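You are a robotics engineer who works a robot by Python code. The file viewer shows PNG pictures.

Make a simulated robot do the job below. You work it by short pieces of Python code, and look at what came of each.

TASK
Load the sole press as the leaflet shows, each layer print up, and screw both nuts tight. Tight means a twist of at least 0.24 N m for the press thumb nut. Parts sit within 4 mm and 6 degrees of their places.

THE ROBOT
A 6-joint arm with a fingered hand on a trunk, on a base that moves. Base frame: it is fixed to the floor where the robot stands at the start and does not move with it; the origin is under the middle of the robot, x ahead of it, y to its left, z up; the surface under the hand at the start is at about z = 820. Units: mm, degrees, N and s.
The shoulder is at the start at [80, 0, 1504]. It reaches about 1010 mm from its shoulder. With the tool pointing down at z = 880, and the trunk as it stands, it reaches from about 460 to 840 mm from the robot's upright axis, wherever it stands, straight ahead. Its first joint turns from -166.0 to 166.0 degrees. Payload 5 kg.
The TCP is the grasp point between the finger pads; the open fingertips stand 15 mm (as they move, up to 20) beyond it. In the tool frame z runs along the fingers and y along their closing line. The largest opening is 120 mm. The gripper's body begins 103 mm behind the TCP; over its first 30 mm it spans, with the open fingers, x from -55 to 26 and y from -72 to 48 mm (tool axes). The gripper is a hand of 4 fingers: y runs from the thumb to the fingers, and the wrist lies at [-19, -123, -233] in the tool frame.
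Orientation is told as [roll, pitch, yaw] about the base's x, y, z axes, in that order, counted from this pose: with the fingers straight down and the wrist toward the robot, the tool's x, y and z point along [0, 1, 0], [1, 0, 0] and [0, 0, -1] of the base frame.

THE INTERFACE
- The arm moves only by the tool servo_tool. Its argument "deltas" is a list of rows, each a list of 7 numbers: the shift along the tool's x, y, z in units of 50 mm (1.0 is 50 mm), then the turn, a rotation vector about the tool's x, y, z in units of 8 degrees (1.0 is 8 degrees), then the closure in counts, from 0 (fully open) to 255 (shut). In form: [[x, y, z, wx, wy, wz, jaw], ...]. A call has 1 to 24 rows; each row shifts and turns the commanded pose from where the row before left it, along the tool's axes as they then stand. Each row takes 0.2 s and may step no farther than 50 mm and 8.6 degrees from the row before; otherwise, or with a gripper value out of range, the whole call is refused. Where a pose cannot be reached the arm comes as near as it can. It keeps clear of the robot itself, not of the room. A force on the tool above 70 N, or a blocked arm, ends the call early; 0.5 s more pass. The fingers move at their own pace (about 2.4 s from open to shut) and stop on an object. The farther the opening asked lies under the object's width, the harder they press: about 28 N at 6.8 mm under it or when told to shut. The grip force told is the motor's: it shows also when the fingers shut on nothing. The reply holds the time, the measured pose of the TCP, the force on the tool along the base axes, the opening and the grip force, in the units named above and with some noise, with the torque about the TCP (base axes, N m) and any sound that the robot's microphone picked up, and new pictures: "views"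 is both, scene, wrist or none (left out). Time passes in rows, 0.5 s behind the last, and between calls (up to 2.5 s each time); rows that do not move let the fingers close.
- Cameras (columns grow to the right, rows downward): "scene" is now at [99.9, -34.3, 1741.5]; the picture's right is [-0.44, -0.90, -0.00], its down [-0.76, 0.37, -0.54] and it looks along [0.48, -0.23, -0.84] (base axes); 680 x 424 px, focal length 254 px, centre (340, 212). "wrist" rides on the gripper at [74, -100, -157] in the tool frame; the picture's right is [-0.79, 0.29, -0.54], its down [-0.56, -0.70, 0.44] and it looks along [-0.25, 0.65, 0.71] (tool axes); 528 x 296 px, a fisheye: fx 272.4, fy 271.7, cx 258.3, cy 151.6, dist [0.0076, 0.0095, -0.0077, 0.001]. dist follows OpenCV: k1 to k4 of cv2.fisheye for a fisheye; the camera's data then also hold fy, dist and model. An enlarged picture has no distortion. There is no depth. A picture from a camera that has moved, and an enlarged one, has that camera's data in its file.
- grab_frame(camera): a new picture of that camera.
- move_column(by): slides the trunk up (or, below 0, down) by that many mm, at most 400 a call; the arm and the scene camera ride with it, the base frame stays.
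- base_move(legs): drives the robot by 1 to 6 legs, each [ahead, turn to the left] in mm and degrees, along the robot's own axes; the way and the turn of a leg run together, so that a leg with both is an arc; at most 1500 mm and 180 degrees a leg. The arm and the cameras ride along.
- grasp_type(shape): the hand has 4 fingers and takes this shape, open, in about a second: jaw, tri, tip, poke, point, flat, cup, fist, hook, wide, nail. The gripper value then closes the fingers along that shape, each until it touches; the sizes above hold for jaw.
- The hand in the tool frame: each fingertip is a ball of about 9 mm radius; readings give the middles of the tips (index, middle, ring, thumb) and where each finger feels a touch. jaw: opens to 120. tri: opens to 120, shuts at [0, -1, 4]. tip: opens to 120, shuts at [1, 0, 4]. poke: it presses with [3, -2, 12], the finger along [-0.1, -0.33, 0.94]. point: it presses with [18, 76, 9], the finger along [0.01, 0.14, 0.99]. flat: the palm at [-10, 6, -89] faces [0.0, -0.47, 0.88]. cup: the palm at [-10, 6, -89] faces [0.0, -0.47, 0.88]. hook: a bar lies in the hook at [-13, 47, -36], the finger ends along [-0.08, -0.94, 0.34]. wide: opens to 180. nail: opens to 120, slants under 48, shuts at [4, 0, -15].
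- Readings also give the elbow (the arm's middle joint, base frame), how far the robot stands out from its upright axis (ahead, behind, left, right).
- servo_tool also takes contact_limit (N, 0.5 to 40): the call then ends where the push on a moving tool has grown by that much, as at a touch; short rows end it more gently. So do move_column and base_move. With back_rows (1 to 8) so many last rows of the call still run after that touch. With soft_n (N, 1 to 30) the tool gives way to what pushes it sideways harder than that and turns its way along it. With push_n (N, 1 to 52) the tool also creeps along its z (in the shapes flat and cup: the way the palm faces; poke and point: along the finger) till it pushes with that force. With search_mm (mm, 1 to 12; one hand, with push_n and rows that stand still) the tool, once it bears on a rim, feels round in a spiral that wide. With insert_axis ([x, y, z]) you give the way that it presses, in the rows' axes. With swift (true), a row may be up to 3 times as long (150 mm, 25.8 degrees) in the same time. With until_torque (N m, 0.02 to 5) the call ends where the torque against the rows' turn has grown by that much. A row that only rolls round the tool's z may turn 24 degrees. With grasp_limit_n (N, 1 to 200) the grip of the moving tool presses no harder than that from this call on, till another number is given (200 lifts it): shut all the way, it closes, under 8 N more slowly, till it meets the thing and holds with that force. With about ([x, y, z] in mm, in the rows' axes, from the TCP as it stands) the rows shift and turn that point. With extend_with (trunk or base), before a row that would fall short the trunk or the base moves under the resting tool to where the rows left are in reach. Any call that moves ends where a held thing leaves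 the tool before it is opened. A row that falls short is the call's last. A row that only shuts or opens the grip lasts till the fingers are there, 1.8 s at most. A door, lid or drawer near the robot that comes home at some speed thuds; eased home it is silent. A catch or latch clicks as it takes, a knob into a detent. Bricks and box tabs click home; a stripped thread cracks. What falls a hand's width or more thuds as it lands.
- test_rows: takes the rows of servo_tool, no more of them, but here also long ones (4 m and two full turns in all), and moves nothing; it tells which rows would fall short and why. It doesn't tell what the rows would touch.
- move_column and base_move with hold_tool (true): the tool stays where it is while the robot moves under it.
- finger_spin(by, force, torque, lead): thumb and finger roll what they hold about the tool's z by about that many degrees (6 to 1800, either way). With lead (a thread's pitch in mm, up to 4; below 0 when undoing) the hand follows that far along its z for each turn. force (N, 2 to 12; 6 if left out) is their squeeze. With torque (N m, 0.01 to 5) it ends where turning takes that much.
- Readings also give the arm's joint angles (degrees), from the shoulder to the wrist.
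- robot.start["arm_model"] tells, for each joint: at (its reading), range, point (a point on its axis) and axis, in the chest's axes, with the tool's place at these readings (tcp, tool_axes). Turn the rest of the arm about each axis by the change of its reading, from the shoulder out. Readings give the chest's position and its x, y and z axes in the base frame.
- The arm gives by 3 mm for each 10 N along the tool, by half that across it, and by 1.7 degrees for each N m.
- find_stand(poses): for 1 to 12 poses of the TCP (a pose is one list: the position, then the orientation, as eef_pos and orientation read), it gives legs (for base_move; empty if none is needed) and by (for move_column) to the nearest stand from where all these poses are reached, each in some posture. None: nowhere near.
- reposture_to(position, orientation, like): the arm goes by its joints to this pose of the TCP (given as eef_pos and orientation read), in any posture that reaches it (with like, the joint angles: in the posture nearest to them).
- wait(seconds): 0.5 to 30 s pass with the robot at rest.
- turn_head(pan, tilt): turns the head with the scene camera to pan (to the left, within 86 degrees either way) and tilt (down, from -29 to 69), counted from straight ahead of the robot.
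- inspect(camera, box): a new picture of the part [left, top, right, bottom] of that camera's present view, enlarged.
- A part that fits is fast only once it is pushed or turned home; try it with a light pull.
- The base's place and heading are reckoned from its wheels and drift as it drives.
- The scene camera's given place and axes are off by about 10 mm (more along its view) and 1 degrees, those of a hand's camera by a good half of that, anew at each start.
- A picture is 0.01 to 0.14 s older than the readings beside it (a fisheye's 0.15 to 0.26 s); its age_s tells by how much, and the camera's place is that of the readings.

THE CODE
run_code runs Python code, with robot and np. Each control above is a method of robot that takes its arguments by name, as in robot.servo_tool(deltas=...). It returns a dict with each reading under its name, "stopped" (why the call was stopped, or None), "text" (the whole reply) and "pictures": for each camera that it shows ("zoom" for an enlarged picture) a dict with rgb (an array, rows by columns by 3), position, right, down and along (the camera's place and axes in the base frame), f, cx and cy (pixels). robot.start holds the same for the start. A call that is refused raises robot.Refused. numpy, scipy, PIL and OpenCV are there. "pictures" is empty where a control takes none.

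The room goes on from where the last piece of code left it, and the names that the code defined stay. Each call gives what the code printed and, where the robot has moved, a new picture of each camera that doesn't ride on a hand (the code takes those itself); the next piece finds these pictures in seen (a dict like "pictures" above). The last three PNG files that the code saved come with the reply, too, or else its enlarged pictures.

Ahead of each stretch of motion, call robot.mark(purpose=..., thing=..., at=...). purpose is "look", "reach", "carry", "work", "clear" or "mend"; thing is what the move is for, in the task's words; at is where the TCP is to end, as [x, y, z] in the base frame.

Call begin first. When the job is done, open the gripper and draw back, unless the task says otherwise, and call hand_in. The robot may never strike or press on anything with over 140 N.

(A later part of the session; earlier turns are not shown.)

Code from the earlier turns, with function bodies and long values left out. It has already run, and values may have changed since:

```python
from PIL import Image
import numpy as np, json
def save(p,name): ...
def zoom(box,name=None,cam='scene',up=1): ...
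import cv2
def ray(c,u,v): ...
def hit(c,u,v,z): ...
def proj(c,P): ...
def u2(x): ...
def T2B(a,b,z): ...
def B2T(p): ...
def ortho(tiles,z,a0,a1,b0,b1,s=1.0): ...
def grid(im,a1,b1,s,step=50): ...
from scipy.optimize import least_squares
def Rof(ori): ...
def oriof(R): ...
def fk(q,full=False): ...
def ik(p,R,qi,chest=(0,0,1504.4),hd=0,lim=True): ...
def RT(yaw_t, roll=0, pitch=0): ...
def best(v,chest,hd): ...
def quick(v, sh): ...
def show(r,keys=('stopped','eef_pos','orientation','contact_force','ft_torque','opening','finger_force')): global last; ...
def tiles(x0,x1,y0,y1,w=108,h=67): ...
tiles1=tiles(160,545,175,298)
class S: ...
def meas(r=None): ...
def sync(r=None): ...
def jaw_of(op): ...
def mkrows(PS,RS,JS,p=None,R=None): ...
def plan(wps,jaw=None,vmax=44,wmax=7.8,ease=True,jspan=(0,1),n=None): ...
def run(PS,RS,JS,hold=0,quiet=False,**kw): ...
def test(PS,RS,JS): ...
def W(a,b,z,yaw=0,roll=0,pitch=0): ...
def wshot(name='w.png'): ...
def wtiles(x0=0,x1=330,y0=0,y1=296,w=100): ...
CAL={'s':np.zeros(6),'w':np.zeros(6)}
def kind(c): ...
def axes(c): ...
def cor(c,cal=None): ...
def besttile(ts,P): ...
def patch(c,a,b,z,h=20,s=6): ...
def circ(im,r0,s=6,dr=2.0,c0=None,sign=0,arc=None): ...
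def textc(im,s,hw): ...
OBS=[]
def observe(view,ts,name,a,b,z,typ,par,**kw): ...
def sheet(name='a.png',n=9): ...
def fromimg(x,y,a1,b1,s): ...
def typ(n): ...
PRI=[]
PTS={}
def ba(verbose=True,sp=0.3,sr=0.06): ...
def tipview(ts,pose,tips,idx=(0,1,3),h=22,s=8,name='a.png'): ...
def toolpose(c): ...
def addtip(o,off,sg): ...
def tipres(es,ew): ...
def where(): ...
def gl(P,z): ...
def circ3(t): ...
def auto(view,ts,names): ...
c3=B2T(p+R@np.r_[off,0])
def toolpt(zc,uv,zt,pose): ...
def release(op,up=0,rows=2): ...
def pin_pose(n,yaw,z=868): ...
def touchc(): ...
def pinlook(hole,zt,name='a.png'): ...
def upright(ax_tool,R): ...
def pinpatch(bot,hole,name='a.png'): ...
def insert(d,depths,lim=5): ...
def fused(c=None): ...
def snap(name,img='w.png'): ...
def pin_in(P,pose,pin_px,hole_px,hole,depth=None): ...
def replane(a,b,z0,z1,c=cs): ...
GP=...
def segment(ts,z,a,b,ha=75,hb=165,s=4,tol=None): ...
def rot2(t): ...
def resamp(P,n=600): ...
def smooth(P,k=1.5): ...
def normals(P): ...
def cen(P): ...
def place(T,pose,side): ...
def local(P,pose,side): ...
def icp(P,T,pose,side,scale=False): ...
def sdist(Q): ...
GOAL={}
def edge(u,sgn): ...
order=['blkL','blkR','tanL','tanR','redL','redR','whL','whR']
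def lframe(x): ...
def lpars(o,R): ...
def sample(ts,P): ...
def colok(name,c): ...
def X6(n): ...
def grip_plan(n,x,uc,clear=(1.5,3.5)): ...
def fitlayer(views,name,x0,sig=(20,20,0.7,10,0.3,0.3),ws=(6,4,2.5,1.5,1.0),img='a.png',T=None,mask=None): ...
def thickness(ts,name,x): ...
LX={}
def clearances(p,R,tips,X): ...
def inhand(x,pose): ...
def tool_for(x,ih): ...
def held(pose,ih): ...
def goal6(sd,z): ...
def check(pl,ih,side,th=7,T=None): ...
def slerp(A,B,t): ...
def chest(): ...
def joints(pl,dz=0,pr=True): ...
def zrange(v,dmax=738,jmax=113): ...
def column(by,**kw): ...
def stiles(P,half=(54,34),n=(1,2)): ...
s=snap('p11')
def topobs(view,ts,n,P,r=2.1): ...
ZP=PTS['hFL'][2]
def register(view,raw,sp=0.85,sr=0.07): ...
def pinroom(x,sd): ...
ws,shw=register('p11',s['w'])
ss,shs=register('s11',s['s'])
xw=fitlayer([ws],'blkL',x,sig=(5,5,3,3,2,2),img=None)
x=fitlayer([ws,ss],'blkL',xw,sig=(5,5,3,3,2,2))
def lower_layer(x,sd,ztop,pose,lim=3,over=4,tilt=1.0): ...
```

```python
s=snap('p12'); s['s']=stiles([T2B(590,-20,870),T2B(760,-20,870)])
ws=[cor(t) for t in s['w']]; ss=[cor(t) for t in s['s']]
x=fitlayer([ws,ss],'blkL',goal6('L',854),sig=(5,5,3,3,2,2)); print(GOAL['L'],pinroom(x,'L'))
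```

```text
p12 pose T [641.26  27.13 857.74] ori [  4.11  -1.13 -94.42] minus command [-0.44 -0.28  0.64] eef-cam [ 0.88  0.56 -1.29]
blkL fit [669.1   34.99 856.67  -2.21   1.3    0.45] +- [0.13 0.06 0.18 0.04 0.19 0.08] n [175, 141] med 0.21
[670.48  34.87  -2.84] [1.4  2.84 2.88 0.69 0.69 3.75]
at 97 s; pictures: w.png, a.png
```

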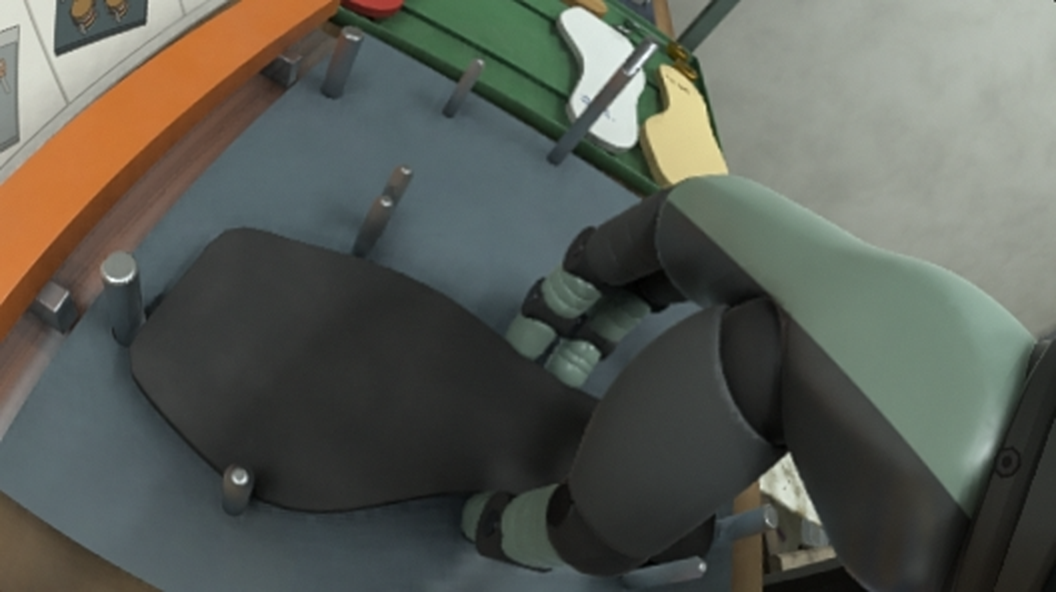

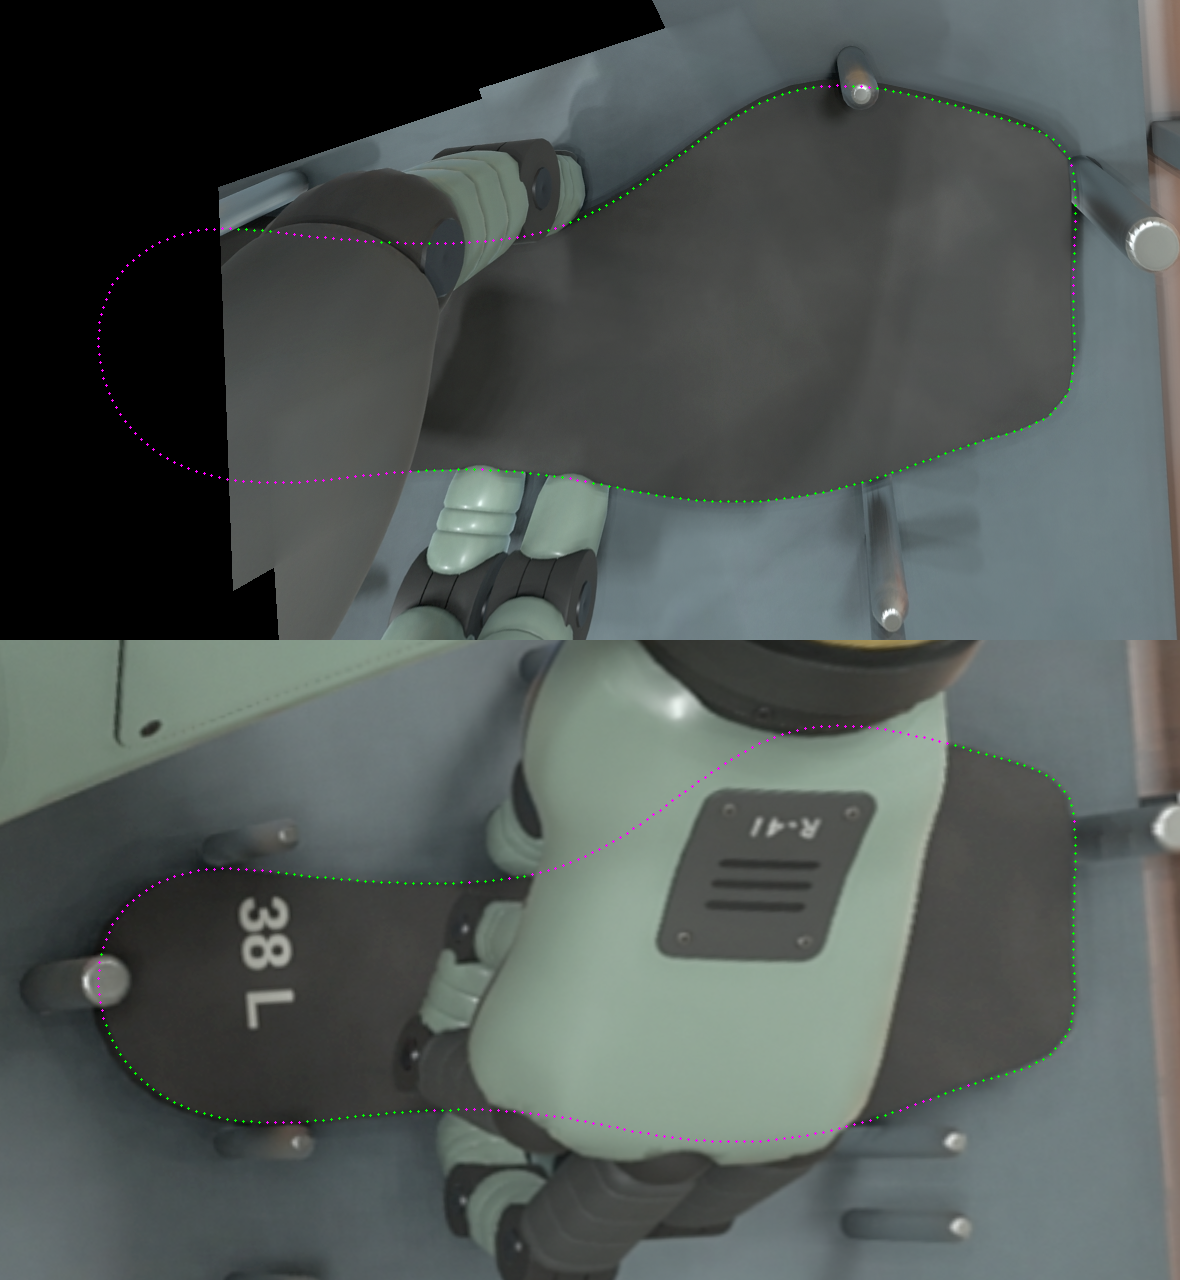

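```python
LZ=dict(blk=838.0,tan=840.0,red=838.0,wh=838.0)
t1=register('S',tiles1)[0]
for n in order:
    if n!='blkL': LX[n]=fitlayer([t1],n,np.r_[LX[n][:2]+[-1,.5],LZ[n[:-1]],LX[n][3],0,0],sig=(20,20,.05,10,.05,.05),img=None)
def gap(P,n,x=None):
    x=LX[n] if x is None else x; return sdist(local(np.atleast_2d(P),x[[0,1,3]],n[-1]))
def pads(c,yaw,D):
    M=rot2(yaw); return np.array([[D/2+2.2,11.3],[D/2+2.2,-11.5],[-D/2-2.3,0.5]])@M.T+c
def room(c,yaw,D,names):
    P=pads(np.array(c),yaw,D); return {n:(gap(P,n)-[8.8,8.8,9]).round(1) for n in names}
for b in range(520,420,-10):
    best=None
    yaw=6; D=78 if b>470 else 74
    A=np.arange(560,610,0.25); ok=[a for a in A if room((a,b),yaw,D,['redL'])['redL'][2]>=1]; a=ok[0]
    print(b,a,room((a,b),yaw,D,['blkR','whR','redL']))
for a in(590,593,596): print(a,room((a,512),8,84,['blkR','whR','redL']))
o=ortho(t1,838,480,760,380,580,4.5)
for cc,yaw,D in(((593,512),8,84),((585,432),6,74)):
    for P in pads(np.array(cc),yaw,D): cv2.circle(o,(int((580-P[1])*4.5),int((760-P[0])*4.5)),40,(0,255,0),1)
Image.fromarray(grid(o,760,580,4.5,20)).save('a.png')
```

```text
S shift [-0.36 -0.17 -0.09] turn [ 0.01 -0.   -0.04] res {'hFL': 0.3, 'hFR': 0.3, 'hBL': 0.1, 'hBR': 0.3, 'barL': 0.3, 'barR': 1.0, 'pBL': 0.7, 'pBR': 0.6, 'pFL': 0.0, 'pFR': 1.5, 'sL': 0.3, 'sR': 0.7, 'LEFT': 0.6, 'RIGHT': 0.8, 'redR': 0.2, 'whL': 2.0, 'whR': 1.4, 'redL': 1.3, 'blkR': 0.5, 'gLbo': 0.6, 'gLbi': 0.0, 'gRbi': 0.6, 'gRbo': 0.6, 'gLho': 0.8, 'gLhi': 0.3, 'gRhi': 0.3, 'gRho': 0.4}
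blkR fit [591.13 389.28 837.99 -83.22  -0.01  -0.03] +- [0.04 0.07 0.05 0.04 0.04 0.04] n [300] med 0.09
tanL fit [775.64 400.03 840.   -90.05   0.05   0.01] +- [0.05 0.07 0.05 0.05 0.04 0.04] n [300] med 0.09
tanR fit [ 536.59 -343.87  840.01   97.45   -0.05    0.01] +- [0.05 0.07 0.05 0.04 0.05 0.04] n [300] med 0.1
redL fit [491.84 410.74 838.01  89.96  -0.05  -0.04] +- [0.04 0.07 0.05 0.04 0.05 0.04] n [300] med 0.09
redR fit [ 842.27 -348.8   838.    -82.5     0.05    0.01] +- [0.06 0.08 0.05 0.05 0.04 0.04] n [300] med 0.09
whL fit [ 636.2  -363.7   838.01  -89.39    0.04    0.  ] +- [0.05 0.07 0.05 0.04 0.04 0.04] n [300] med 0.1
whR fit [676.4  421.36 838.01  96.79  -0.06  -0.01] +- [0.05 0.07 0.05 0.05 0.04 0.04] n [300] med 0.09
520 566.5 {'blkR': array([ 7.3, -9.6, 24.7]), 'whR': array([ 28.9,  20.2, 102.3]), 'redL': array([83.3, 78.5,  1. ])}
510 570.75 {'blkR': array([  1. , -11.6,  18.2]), 'whR': array([21.3, 14.2, 95.9]), 'redL': array([84.4, 79.1,  1.1])}
500 573.75 {'blkR': array([ -4.2, -12. ,  14.2]), 'whR': array([15.9,  9. , 90.9]), 'redL': array([84. , 78.9,  1.1])}
490 577.25 {'blkR': array([ -6.7, -10.3,  11.2]), 'whR': array([10.7,  3.4, 85.6]), 'redL': array([83.9, 79.6,  1. ])}
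480 580.75 {'blkR': array([-6.9, -7.3,  9.6]), 'whR': array([ 5.1, -2. , 80.8]), 'redL': array([84.1, 80.8,  1. ])}
470 581.75 {'blkR': array([-9.9, -8.4,  8.9]), 'whR': array([ 3.8, -2.3, 76.9]), 'redL': array([80.4, 78.1,  1. ])}
460 584.25 {'blkR': array([-8.1, -6.2,  8.6]), 'whR': array([-0.7, -5.3, 73.9]), 'redL': array([80.5, 79.3,  1.1])}
450 585.75 {'blkR': array([-6.7, -5.3,  9. ]), 'whR': array([-3.6, -6.5, 72.3]), 'redL': array([80.1, 80.1,  1.1])}
440 586.5 {'blkR': array([-6.2, -5.8,  9.7]), 'whR': array([-5.1, -5.9, 72.1]), 'redL': array([79.5, 80.7,  1.2])}
430 586.25 {'blkR': array([-7. , -7.8, 10.7]), 'whR': array([-4.8, -3.6, 73.5]), 'redL': array([78.3, 80.8,  1.2])}
590 {'blkR': array([19. , 10.7,  2.1]), 'whR': array([ 3.6, -7.1, 79.9]), 'redL': array([106.2, 101.7,  16.9])}
593 {'blkR': array([21.3, 13.5, -0.8]), 'whR': array([  1.4, -10.1,  77. ]), 'redL': array([109. , 104.5,  19.8])}
596 {'blkR': array([23.7, 16.3, -3.7]), 'whR': array([ -0.8, -13.1,  74.1]), 'redL': array([111.9, 107.4,  22.7])}
at 97 s; pictures: a.png
```

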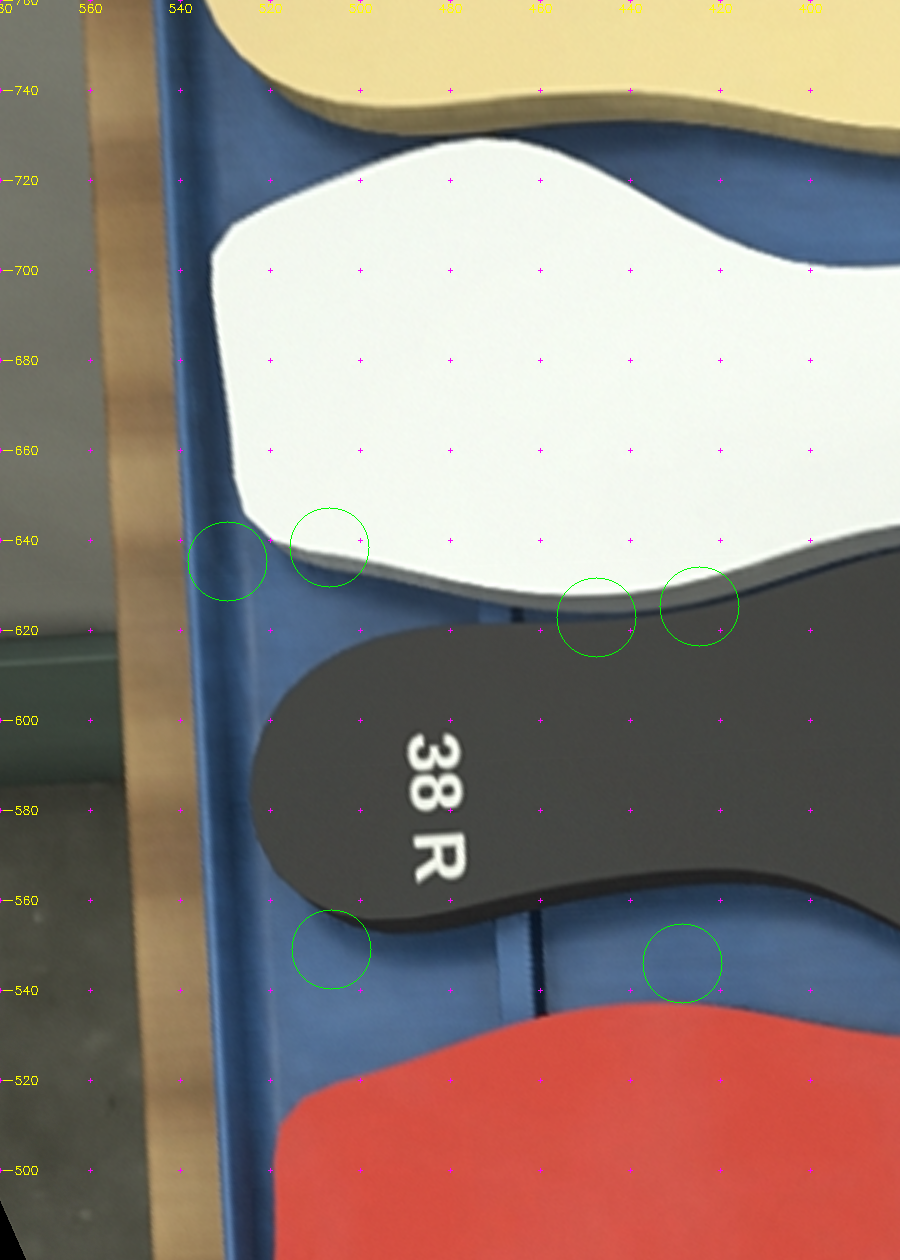

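```python
def unplace(op_add=8):
    return run([S.p],[S.R],[jaw_of(last['opening']+op_add)])
robot.mark(purpose='clear',thing='left black layer',at=list(S.p+[0,0,50]))
r=unplace(9)
def tcp_for_middle(m,yaw,D): return np.array(m)-rot2(yaw)@[D/2+2.2,-11.5]
c=tcp_for_middle((627,508.5),12,77); print(c,room(c,12,77,['blkR','whR','redL']))
robot.mark(purpose='reach',thing='right black layer',at=list(T2B(*c,846)))
R=RT(12,0,0.5); P=B2T(S.p)
pl=plan([(S.p+[0,0,22],S.R),(T2B(P[0],P[1]-4,915),slerp(S.R,R,.04)),(T2B(635,40,962),slerp(S.R,R,.25)),(T2B(620,190,965),slerp(S.R,R,.6)),(T2B(590,420,915),slerp(S.R,R,.95)),(T2B(c[0],c[1]-6,880),R),(T2B(*c,866),R)],jaw=jaw_of(58),jspan=(0.4,0.45)); t=test(*pl); print(len(pl[0]),t); _=joints(pl)
if 'every row' in t:
    r=run(*pl,hold=2); print(r['fingertips'],r['joint angles'])
    s=snap('p13'); ws=[cor(t) for t in s['w']]
    s['s']=stiles([T2B(590,-20,850),T2B(760,-20,850)]); ss=[cor(t) for t in s['s']]
    x=fitlayer([ss],'blkL',goal6('L',ZP+7),sig=(5,5,.1,3,.1,.1),img='b.png'); print(pinroom(x,'L'))
    o=ortho(ws,838,480,760,380,580,4.5); Image.fromarray(grid(o,760,580,4.5,20)).save('a.png')
```

```text
{'stopped': None, 'eef_pos': [584.2, -266.8, 857.1], 'orientation': [4.3, -1.0, -121.3], 'contact_force': [-0.1, 0.2, 0.6], 'ft_torque': [0.04, 0.0, -0.02], 'opening': 65.9, 'finger_force': 0.1} T [641.7  27.5 857.1]
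[584.8  511.29] {'blkR': array([12.7,  3.5,  2.7]), 'whR': array([12.6,  1.4, 80.5]), 'redL': array([97.1, 94.3, 14.8])}
19 every row is in reach
fingertips at the last pose, as now bent (base frame): [[796.0, 191.0, 861.0], [790.0, 169.0, 861.0], [738.0, 161.0, 938.0], [711.0, 202.0, 864.0]]
j6 [-107 -109 -108 -106 -104 -101  -99  -97  -96  -94  -92  -89  -86  -82  -79  -75  -72  -68  -65] elbow min 65.0 err 0.0
{'stopped': None, 'eef_pos': [750.2, 191.5, 865.9], 'orientation': [0.0, 0.4, -15.1], 'contact_force': [0.5, -0.3, -0.6], 'ft_torque': [0.02, 0.02, 0.01], 'opening': 58.0, 'finger_force': 0.0} T [581.5 511.2 865.9]
  off command by [-2.98  1.43 -0.1 ]
[[11.7, 38.5, 5.5], [-11.1, 38.7, 5.4], [-33.3, -8.0, -65.0], [-0.2, -39.2, 4.3]] [-53.5, 25.6, 0.0, 65.4, -27.1, -65.6, 49.7]
p13 pose T [582.07 511.05 866.45] ori [-0.08  0.46 11.76] minus command [-2.73 -0.24  0.45] eef-cam [-1.14  0.32 -1.1 ]
blkL fit [670.64  35.74 847.34  -2.16   0.02  -0.09] +- [0.1  0.05 0.1  0.04 0.1  0.07] n [289] med 0.19
[0.43 3.18 2.06 1.54 2.22 2.26]
at 103 s; pictures: scene, w.png, b.png, a.png
```

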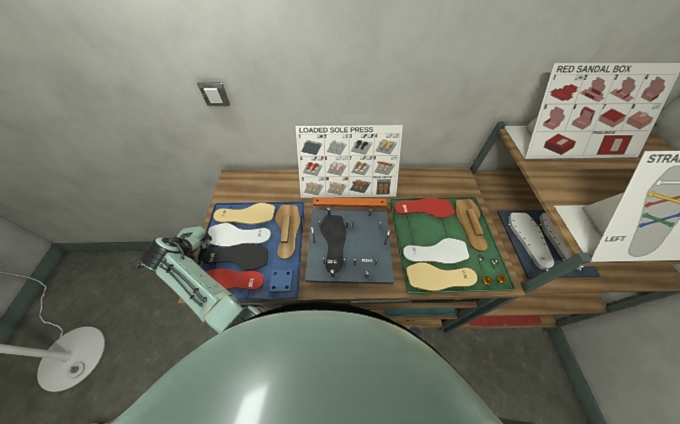

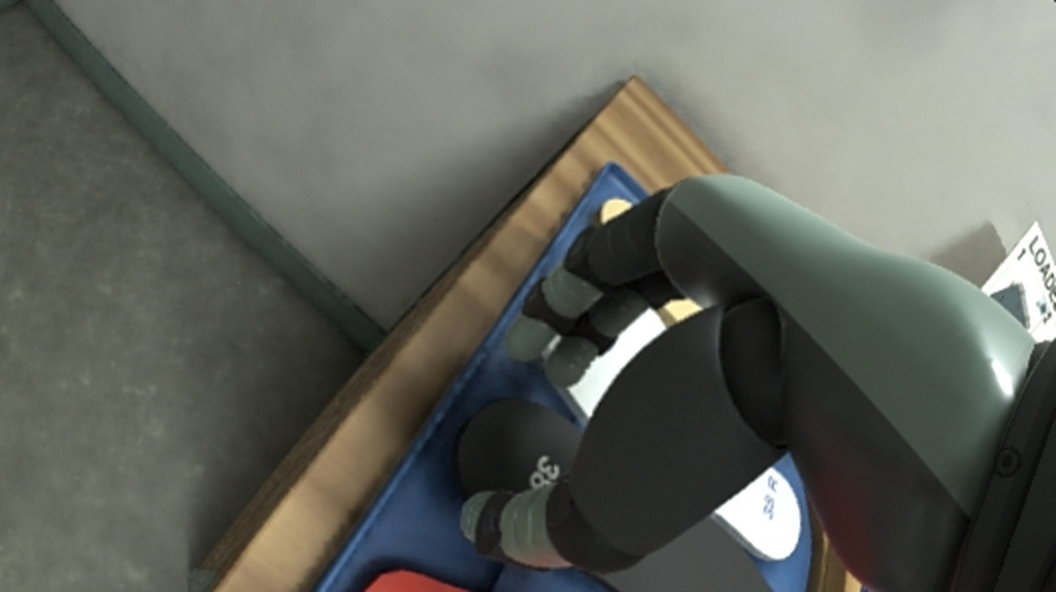

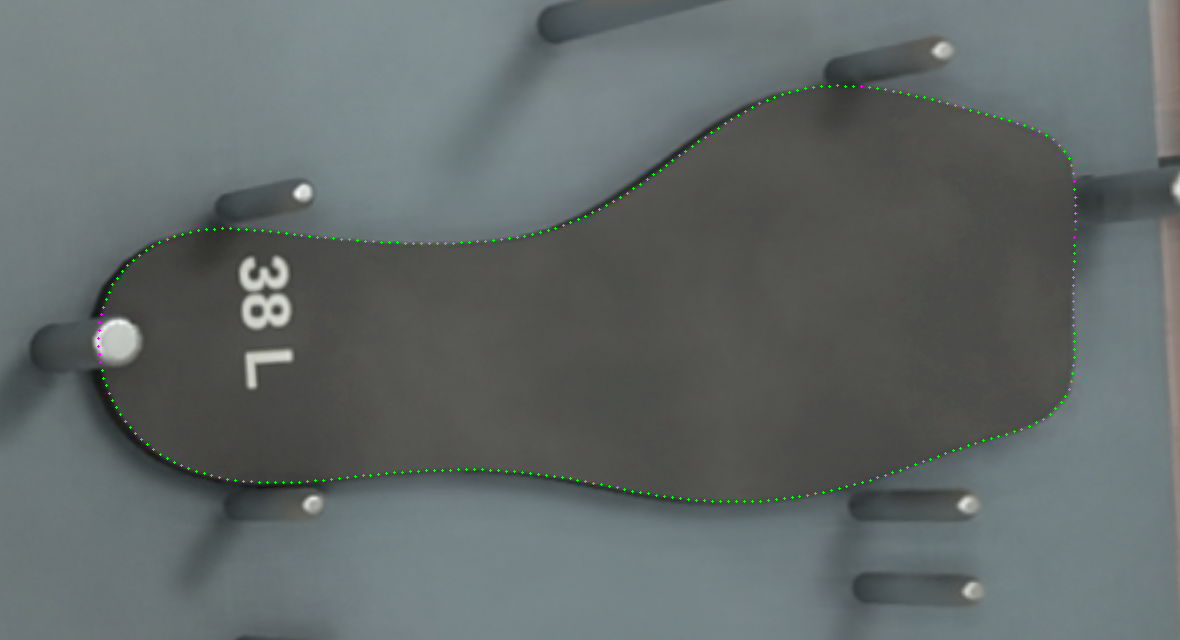

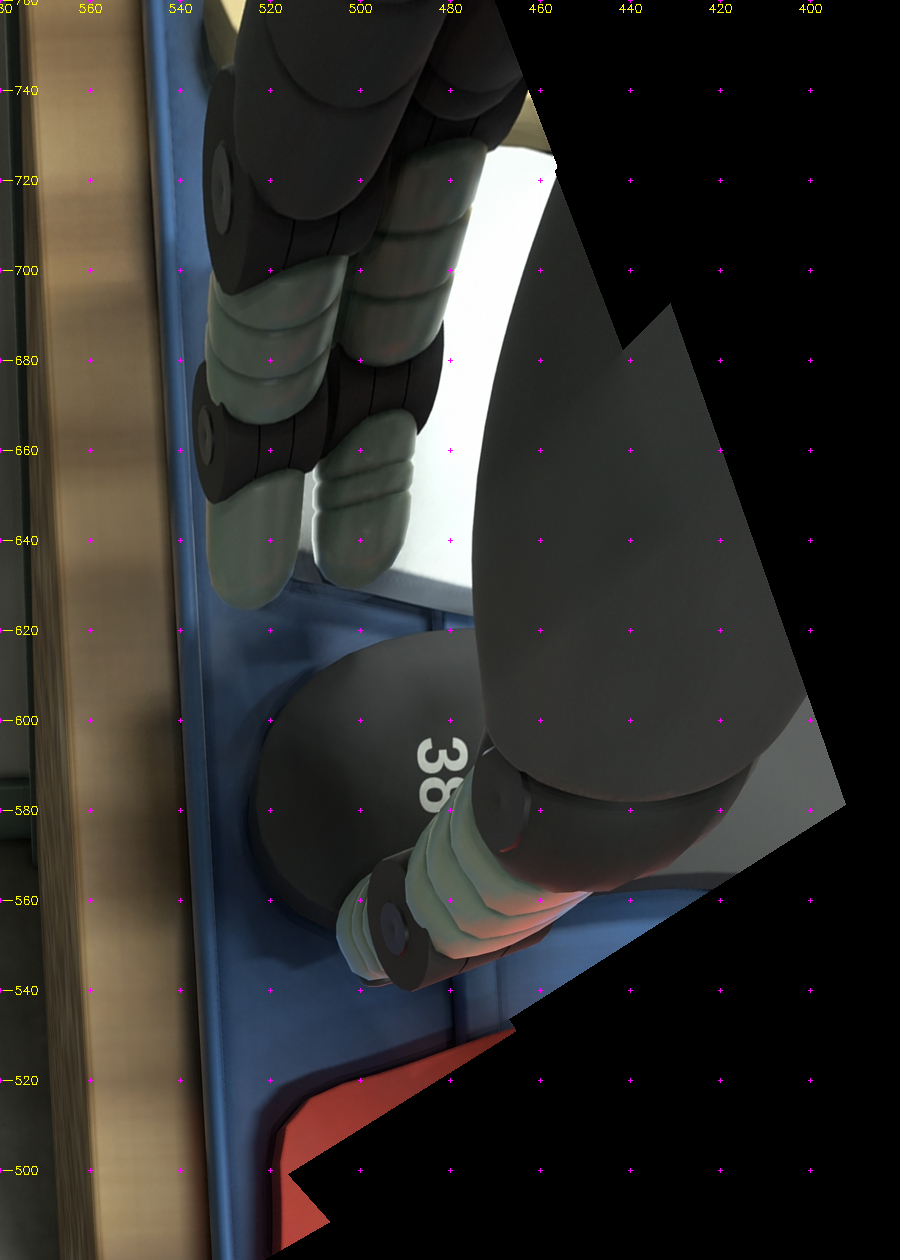

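```python
S.p=T2B(582.7,512,866.4)
PS=[T2B(584.5,511.5,z) for z in(858,853,849,846.3)]
r=run(PS,[S.R]*4,[S.jaw]*4,contact_limit=3)
if not r['stopped']:
    robot.mark(purpose='work',thing='right black layer (slide the fingers to its waist)',at=list(T2B(585,420,840)))
    path=[(580,510,846.3,11),(576,507,846.3,9),(575.5,500,846.3,7),(577,492,846.3,6),(579,484,846.3,5),(580.5,476,846.3,5),(581.5,468,846.3,5),(582.5,460,846.3,5),(583.5,452,846.3,5.5),(584.3,444,845.6,6),(584.8,436,843.5,7),(585,428,841.5,8),(585,421,840.3,9)]
    PS=[T2B(*q[:3]) for q in path]; RS=[RT(q[3],0,0.5 if q[2]>844 else -0.3) for q in path]
    JS=[S.jaw if q[1]>480 else jaw_of(54) for q in path]
    r=run(PS,RS,JS,contact_limit=10); print(r['fingertips'])
s=snap('p14'); ws=[cor(t) for t in s['w']]
ss=[cor(t) for t in stiles([T2B(560,380,840),T2B(720,380,840)])]
o=ortho(ws,838,480,760,270,560,3); o2=ortho(ss,838,420,860,270,560,3*280/440); Image.fromarray(np.hstack([grid(o,760,560,3,20)[:835],grid(o2,860,560,3*280/440,20)[:835]])).save('a.png')
```

```text
{'stopped': None, 'eef_pos': [753.5, 189.4, 846.6], 'orientation': [0.0, 0.4, -15.2], 'contact_force': [0.4, -1.3, 0.7], 'ft_torque': [-0.03, 0.02, -0.04], 'opening': 58.0, 'finger_force': 0.0} T [585.4 510.8 846.6]
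  > touch: [[18.2, 38.8, 10.2], -, -, -]
{'stopped': 'stopped in row 12: the held thing left the tool; the commanded pose is now the measured one', 'eef_pos': [721.7, 124.2, 846.4], 'orientation': [0.3, -0.1, -20.3], 'contact_force': [-0.9, -0.1, 3.1], 'ft_torque': [-0.05, -0.07, -0.04], 'opening': 54.4, 'finger_force': 0.1} T [586.7 438.3 846.4]
  > touch: [-, [-11.5, 44.4, 9.2], -, -]
[[12.0, 35.8, 4.5], [-11.9, 36.3, 5.1], [-33.3, -8.0, -65.0], [0.2, -38.2, 4.4]]
p14 pose T [585.6  438.05 847.21] ori [ 0.22 -0.11  6.61] minus command [-1.05 -0.25  0.81] eef-cam [ 2.1   0.51 -1.62]
at 108 s; pictures: scene, w.png, a.png
```

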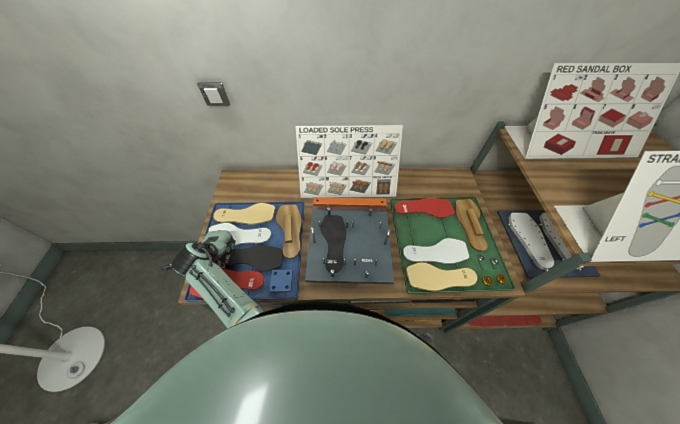

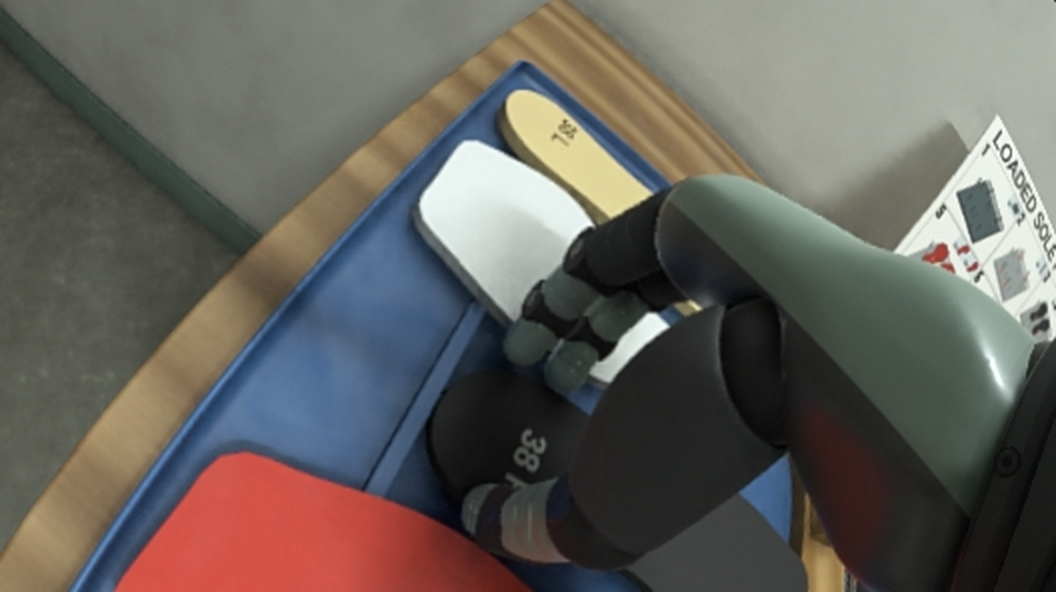

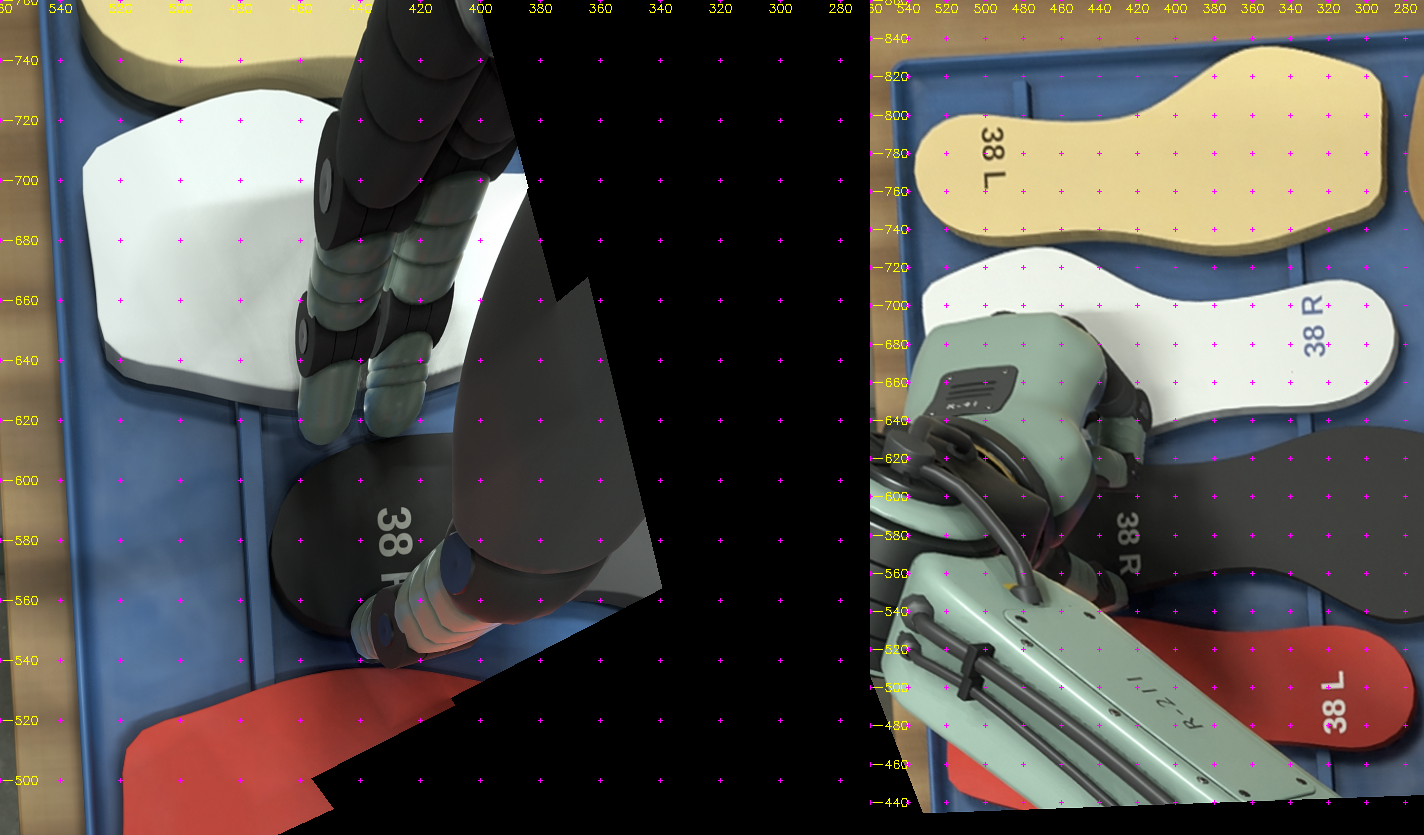

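```python
raw=stiles([T2B(540,300,840),T2B(680,300,840),T2B(790,300,840)]); ss=[cor(t) for t in raw]
o=ortho(ss,838,430,850,150,480,2.2); o2=ortho(t1,838,430,850,150,480,2.2)
Image.fromarray(np.hstack([grid(o,850,480,2.2,20),grid(o2,850,480,2.2,20)])).save('b.png')
x=fitlayer([ws,ss],'blkR',LX['blkR']+[-3,-54,0,0,0,0],sig=(20,20,5,10,3,3),ws=(8,6,4,2.5,1.5,1))
```

```text
blkR fit [587.97 333.02 838.05 -83.19  -0.    -2.56] +- [0.15 0.16 0.32 0.15 0.14 0.26] n [40, 225] med 0.1
at 108 s; pictures: b.png, a.png
```

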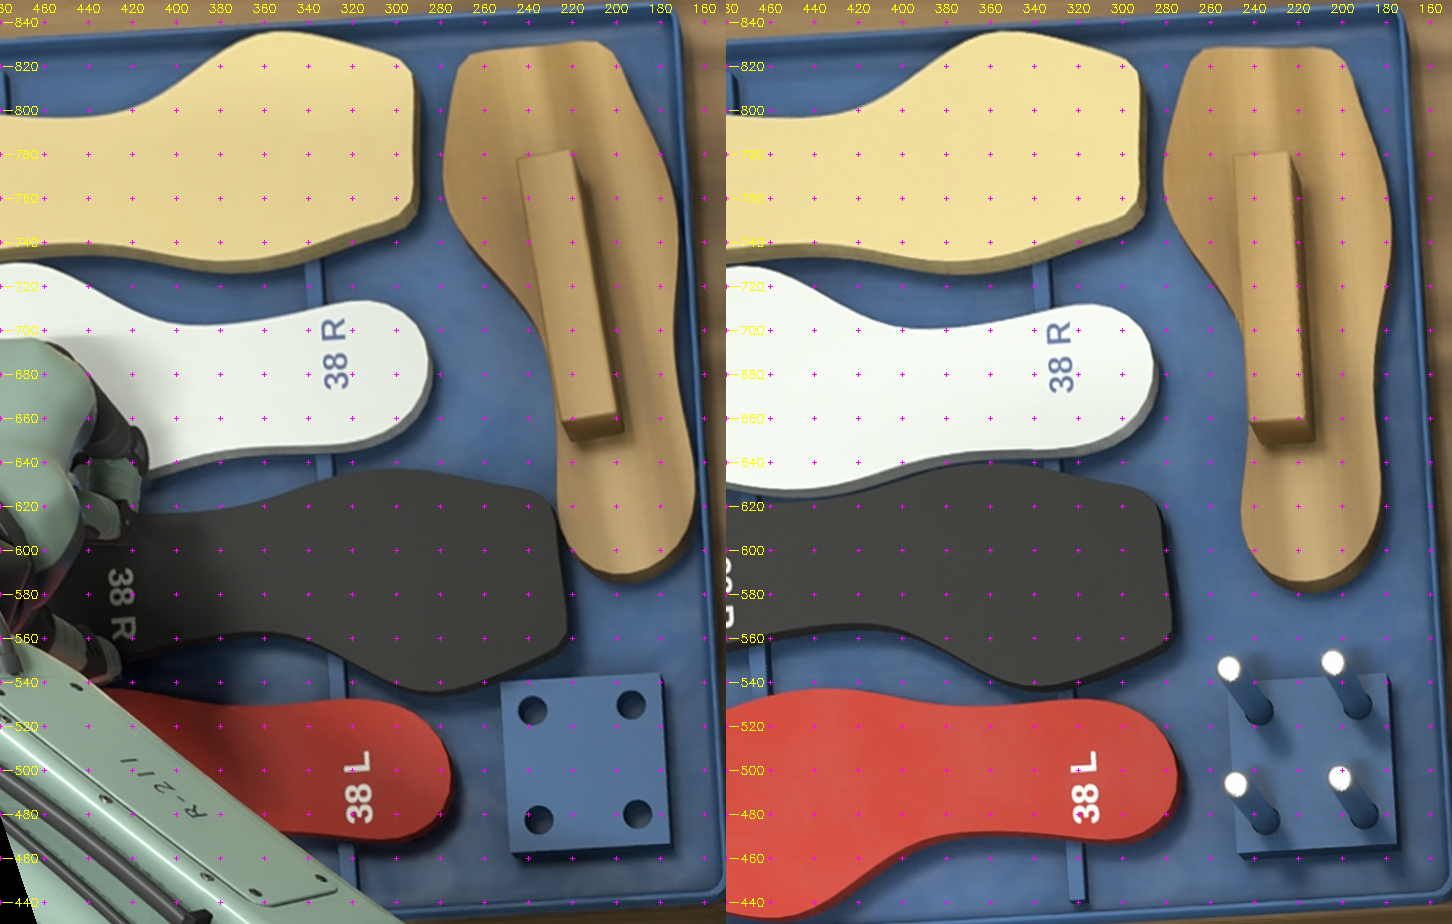

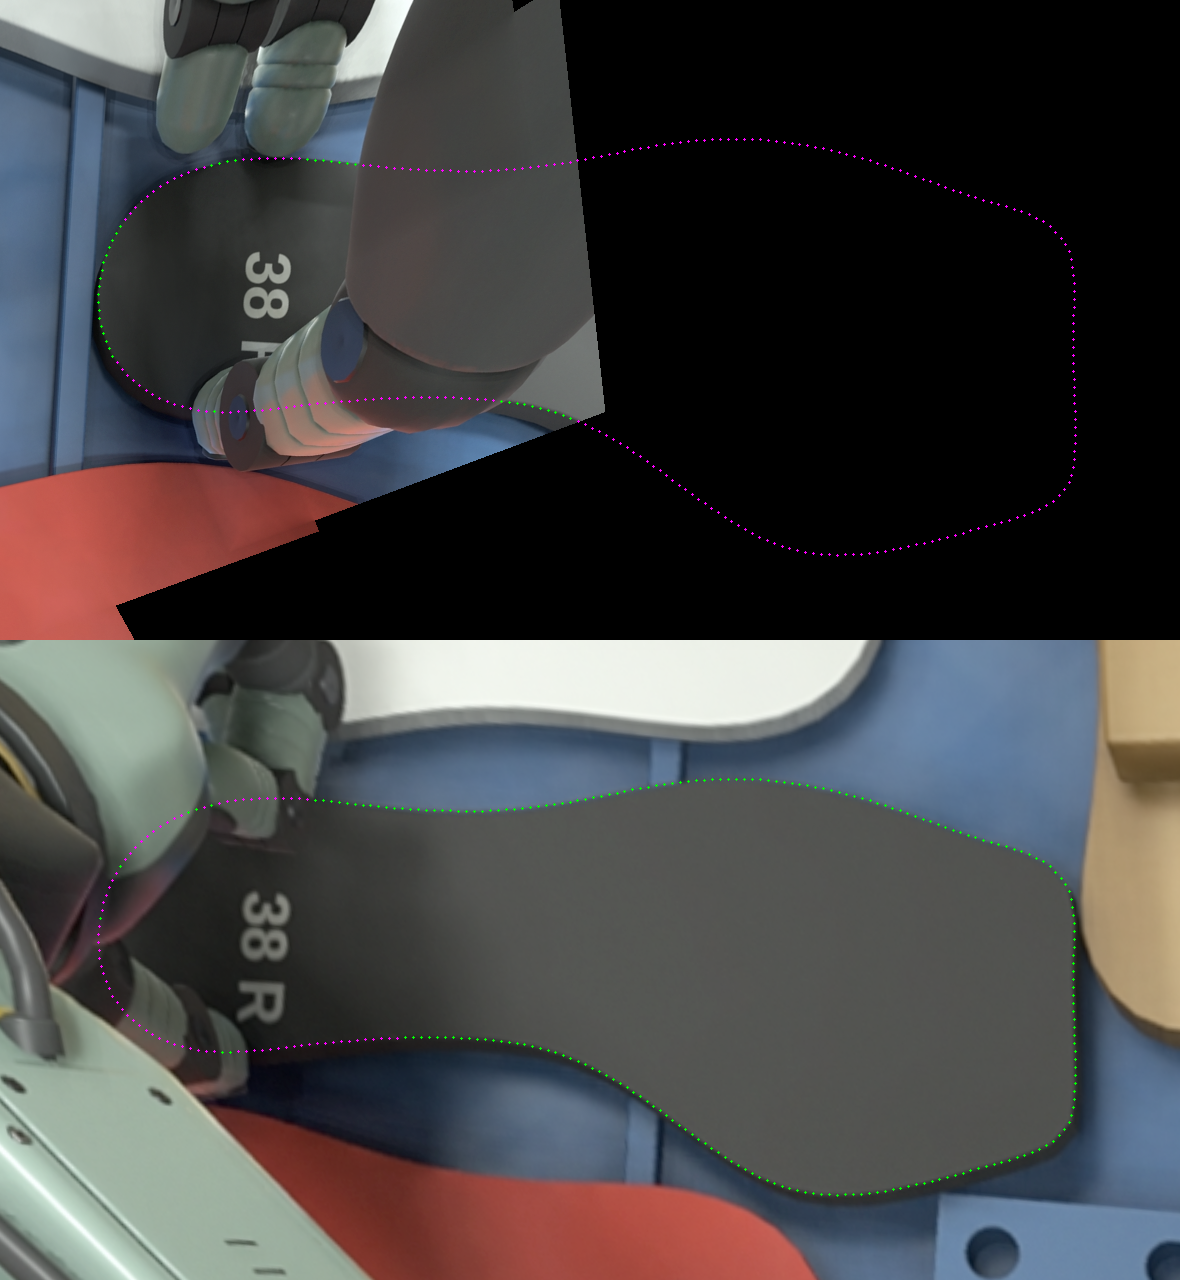

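```python
LX['blkR']=x
for n in('whR','tanL','redL'): LX[n]=fitlayer([ss],n,LX[n],sig=(5,5,.05,3,.05,.05),img=None)
def gp(n,x,uc,clear,others):
    c,yaw,op=grip_plan(n,x,uc,clear); D=op+18; X=LX[n]; LX[n]=x; print('  ',room(c,yaw,D,[n]+others)); LX[n]=X; return c,yaw,D-19.4
c,yaw,op=gp('blkR',x,-36,(1.5,2.5),['whR','redL'])
robot.mark(purpose='mend',thing='right black layer',at=list(T2B(*c,839)))
S.p=s['pose'][0].copy(); R=RT(yaw,0,-0.5); P=B2T(S.p)
pl=plan([(S.p+[0,0,9],S.R),(T2B((P[0]+c[0])/2,P[1]-30,863),R),(T2B(*c,860),R)],jaw=jaw_of(op),jspan=(0.3,0.4),vmax=25)
r=run(*pl,hold=2); print(r['fingertips'])
s=snap('p15'); ws=[cor(t) for t in s['w']]
x2=fitlayer([ws],'blkR',x,sig=(3,3,1,.3,.2,.2))
xw=fitlayer([ws],'whR',LX['whR'],sig=(3,3,1,.3,.1,.1),img=None)
```

```text
whR fit [678.11 420.97 838.01  96.79  -0.09  -0.  ] +- [0.06 0.09 0.05 0.05 0.05 0.05] n [207] med 0.09
tanL fit [775.87 400.2  840.01 -90.08   0.08   0.04] +- [0.05 0.07 0.05 0.05 0.04 0.04] n [300] med 0.1
redL fit [492.23 411.   838.02  89.77  -0.06  -0.04] +- [0.14 0.12 0.05 0.1  0.05 0.05] n [120] med 0.1
blkR width 58.7 opening 62.7 centre [591.95 368.31] yaw 9.7 thumb slant 11.0
   {'blkR': array([3.9, 3.8, 4.9]), 'whR': array([ 2.9,  2.4, 88.1]), 'redL': array([90.8, 97.6, 11.4])}
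{'stopped': None, 'eef_pos': [694.6, 57.4, 860.0], 'orientation': [0.1, -0.6, -17.2], 'contact_force': [0.5, 0.8, -1.0], 'ft_torque': [0.04, 0.03, 0.0], 'opening': 60.0, 'finger_force': 0.0} T [592.8 366.5 860. ]
  off command by [-0.04 -2.03  0.  ]
[[10.5, 40.2, 4.4], [-11.9, 39.2, 4.7], [-33.3, -8.0, -65.0], [0.1, -41.6, 3.8]]
p15 pose T [592.65 366.43 860.36] ori [ 0.06 -0.54  9.78] minus command [ 0.7  -1.89  0.36] eef-cam [ 0.36  0.12 -0.72]
blkR fit [587.03 332.27 840.13 -84.04   0.15  -2.1 ] +- [0.35 0.17 0.49 0.15 0.17 0.18] n [114] med 0.13
whR fit [678.31 420.37 837.14  97.07  -0.1    0.07] +- [0.26 0.15 0.25 0.11 0.08 0.08] n [193] med 0.01
at 110 s; pictures: scene, w.png, a.png
```

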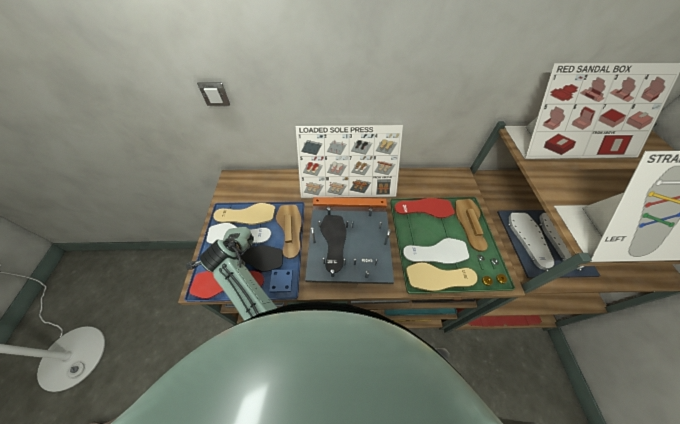

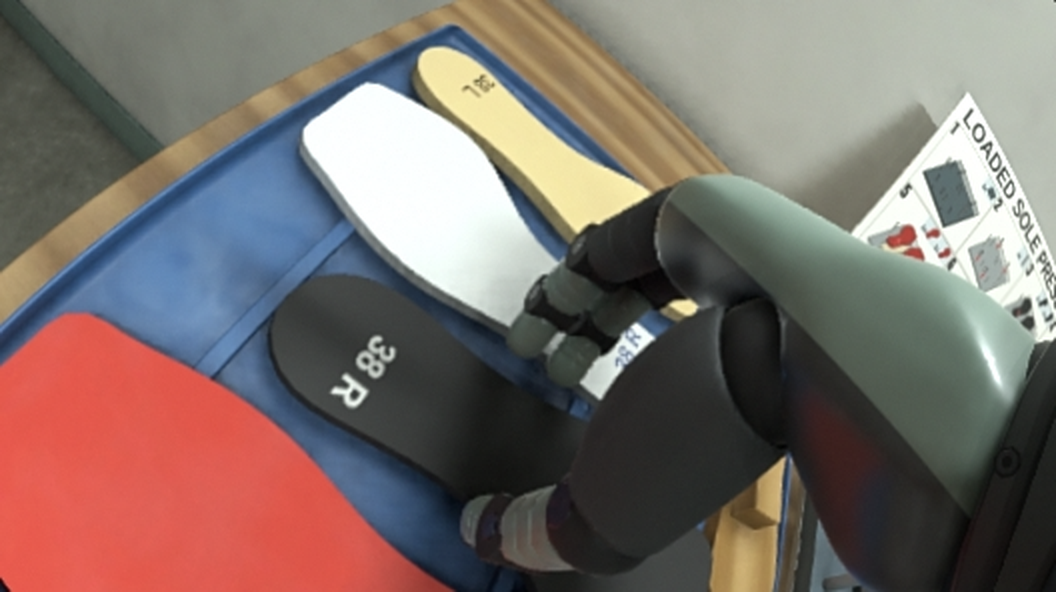

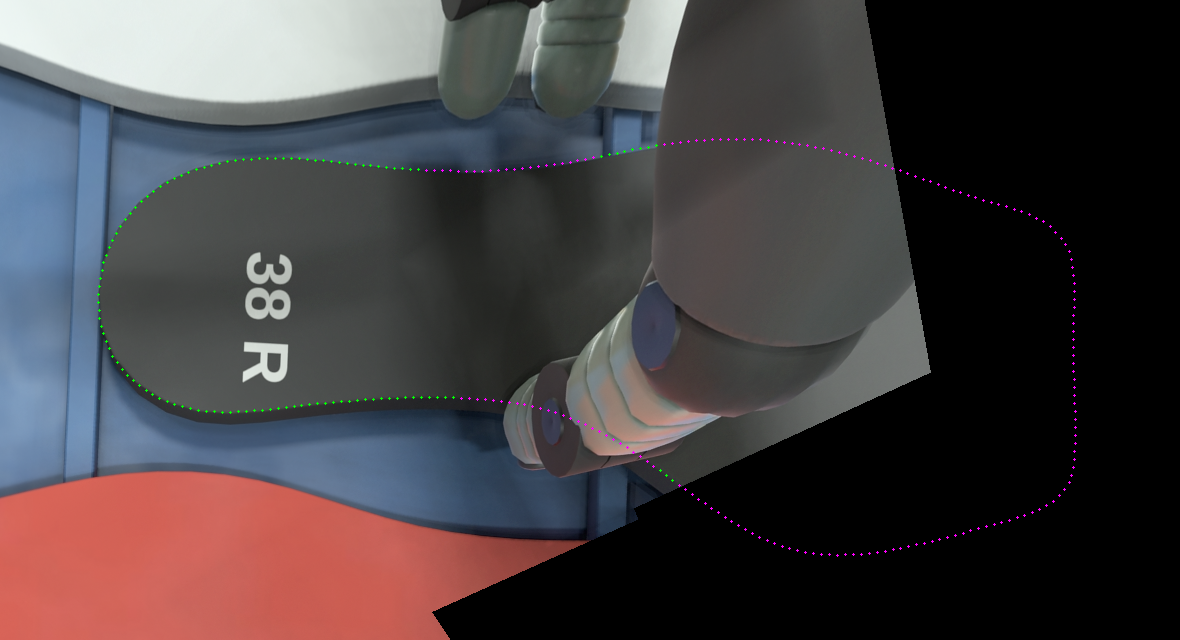

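```python
def down_to(c,R,zs,lim=3):
    PS=[T2B(*c,z) for z in zs]; r=run(PS,[R]*len(PS),[S.jaw]*len(PS),contact_limit=lim); print('z',fused()[0][2]); return r
S.p=s['pose'][0].copy()
r=down_to((591.6,368),R,(855,850,845,842,840,838.5))
zf=fused()[0][2]
if zf<841.8:
    r=run([S.p+[0,0,0.3 if r['stopped'] else 0.8]],[S.R],[255],grasp_limit_n=22); print(r['fingertips'])
    pose0=fused()[:2]
    robot.mark(purpose='carry',thing='right black layer',at=list(T2B(636,-77,856)))
    r=run(*plan([(S.p+T2B(0,2,14),S.R),(S.p+T2B(0,3,45),S.R)],vmax=16),hold=2); print(r['fingertips'],r.get('mean force'))
    s=snap('p16'); ws=[cor(t) for t in s['w']]; ss=[cor(t) for t in stiles([T2B(600,300,880),T2B(600,400,880)])]
    x0=held(s['pose'],inhand(LX['blkR'],pose0)); x0[5]+=3
    x=fitlayer([ws,ss],'blkR',x0,sig=(20,20,5,10,3,5),ws=(8,6,4,2.5,1.5,1))
```

```text
{'stopped': "stopped in row 6: the force on the tool changed by as much as was asked; the commanded pose now lies on the row's line, as far along as the tool got", 'eef_pos': [693.8, 58.8, 842.1], 'orientation': [0.0, -0.8, -17.2], 'contact_force': [-0.4, -0.1, 0.0], 'ft_torque': [-0.03, 0.01, -0.04], 'opening': 61.3, 'finger_force': 0.1} T [591.5 367.4 842.1]
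  > touch: [-, [-11.1, 52.2, 3.4], -, -]
z 841.7742678391508
{'stopped': None, 'eef_pos': [694.0, 59.0, 841.8], 'orientation': [0.1, -0.8, -17.2], 'contact_force': [0.2, 0.3, 1.1], 'ft_torque': [0.01, -0.05, -0.01], 'opening': 52.8, 'finger_force': 22.3} T [591.6 367.6 841.8]
  > touch: [[12.5, 29.9, 5.0], [-11.9, 29.5, 4.8], -, [-1.7, -29.9, 3.9]]
[[10.9, 36.1, 4.3], [-11.5, 37.4, 4.4], [-33.1, -7.8, -71.5], [0.4, -36.4, 4.4]]
{'stopped': None, 'eef_pos': [696.4, 63.5, 886.4], 'orientation': [0.1, -0.6, -17.2], 'contact_force': [-0.2, -0.1, -1.1], 'ft_torque': [0.02, -0.01, 0.0], 'opening': 52.5, 'finger_force': 22.0} T [591.7 372.7 886.4]
  > touch: [[11.7, 30.6, 5.1], [-11.3, 30.2, 4.4], -, [-1.9, -30.4, 4.1]]
  off command by [ 1.24  2.03 -1.  ]
[[10.9, 36.1, 4.3], [-11.5, 37.4, 4.4], [-32.9, -5.5, -76.7], [0.4, -36.4, 4.4]] [-0.35, 0.17, -1.19]
p16 pose T [591.22 371.95 887.18] ori [ 0.13 -0.57  9.72] minus command [-0.26  1.58 -0.22] eef-cam [ 0.89  1.58 -1.56]
blkR fit [586.68 334.58 883.39 -82.33  -0.5    1.81] +- [0.27 0.16 0.53 0.09 0.17 0.15] n [102, 154] med 0.1
at 114 s; pictures: scene, w.png, a.png
```

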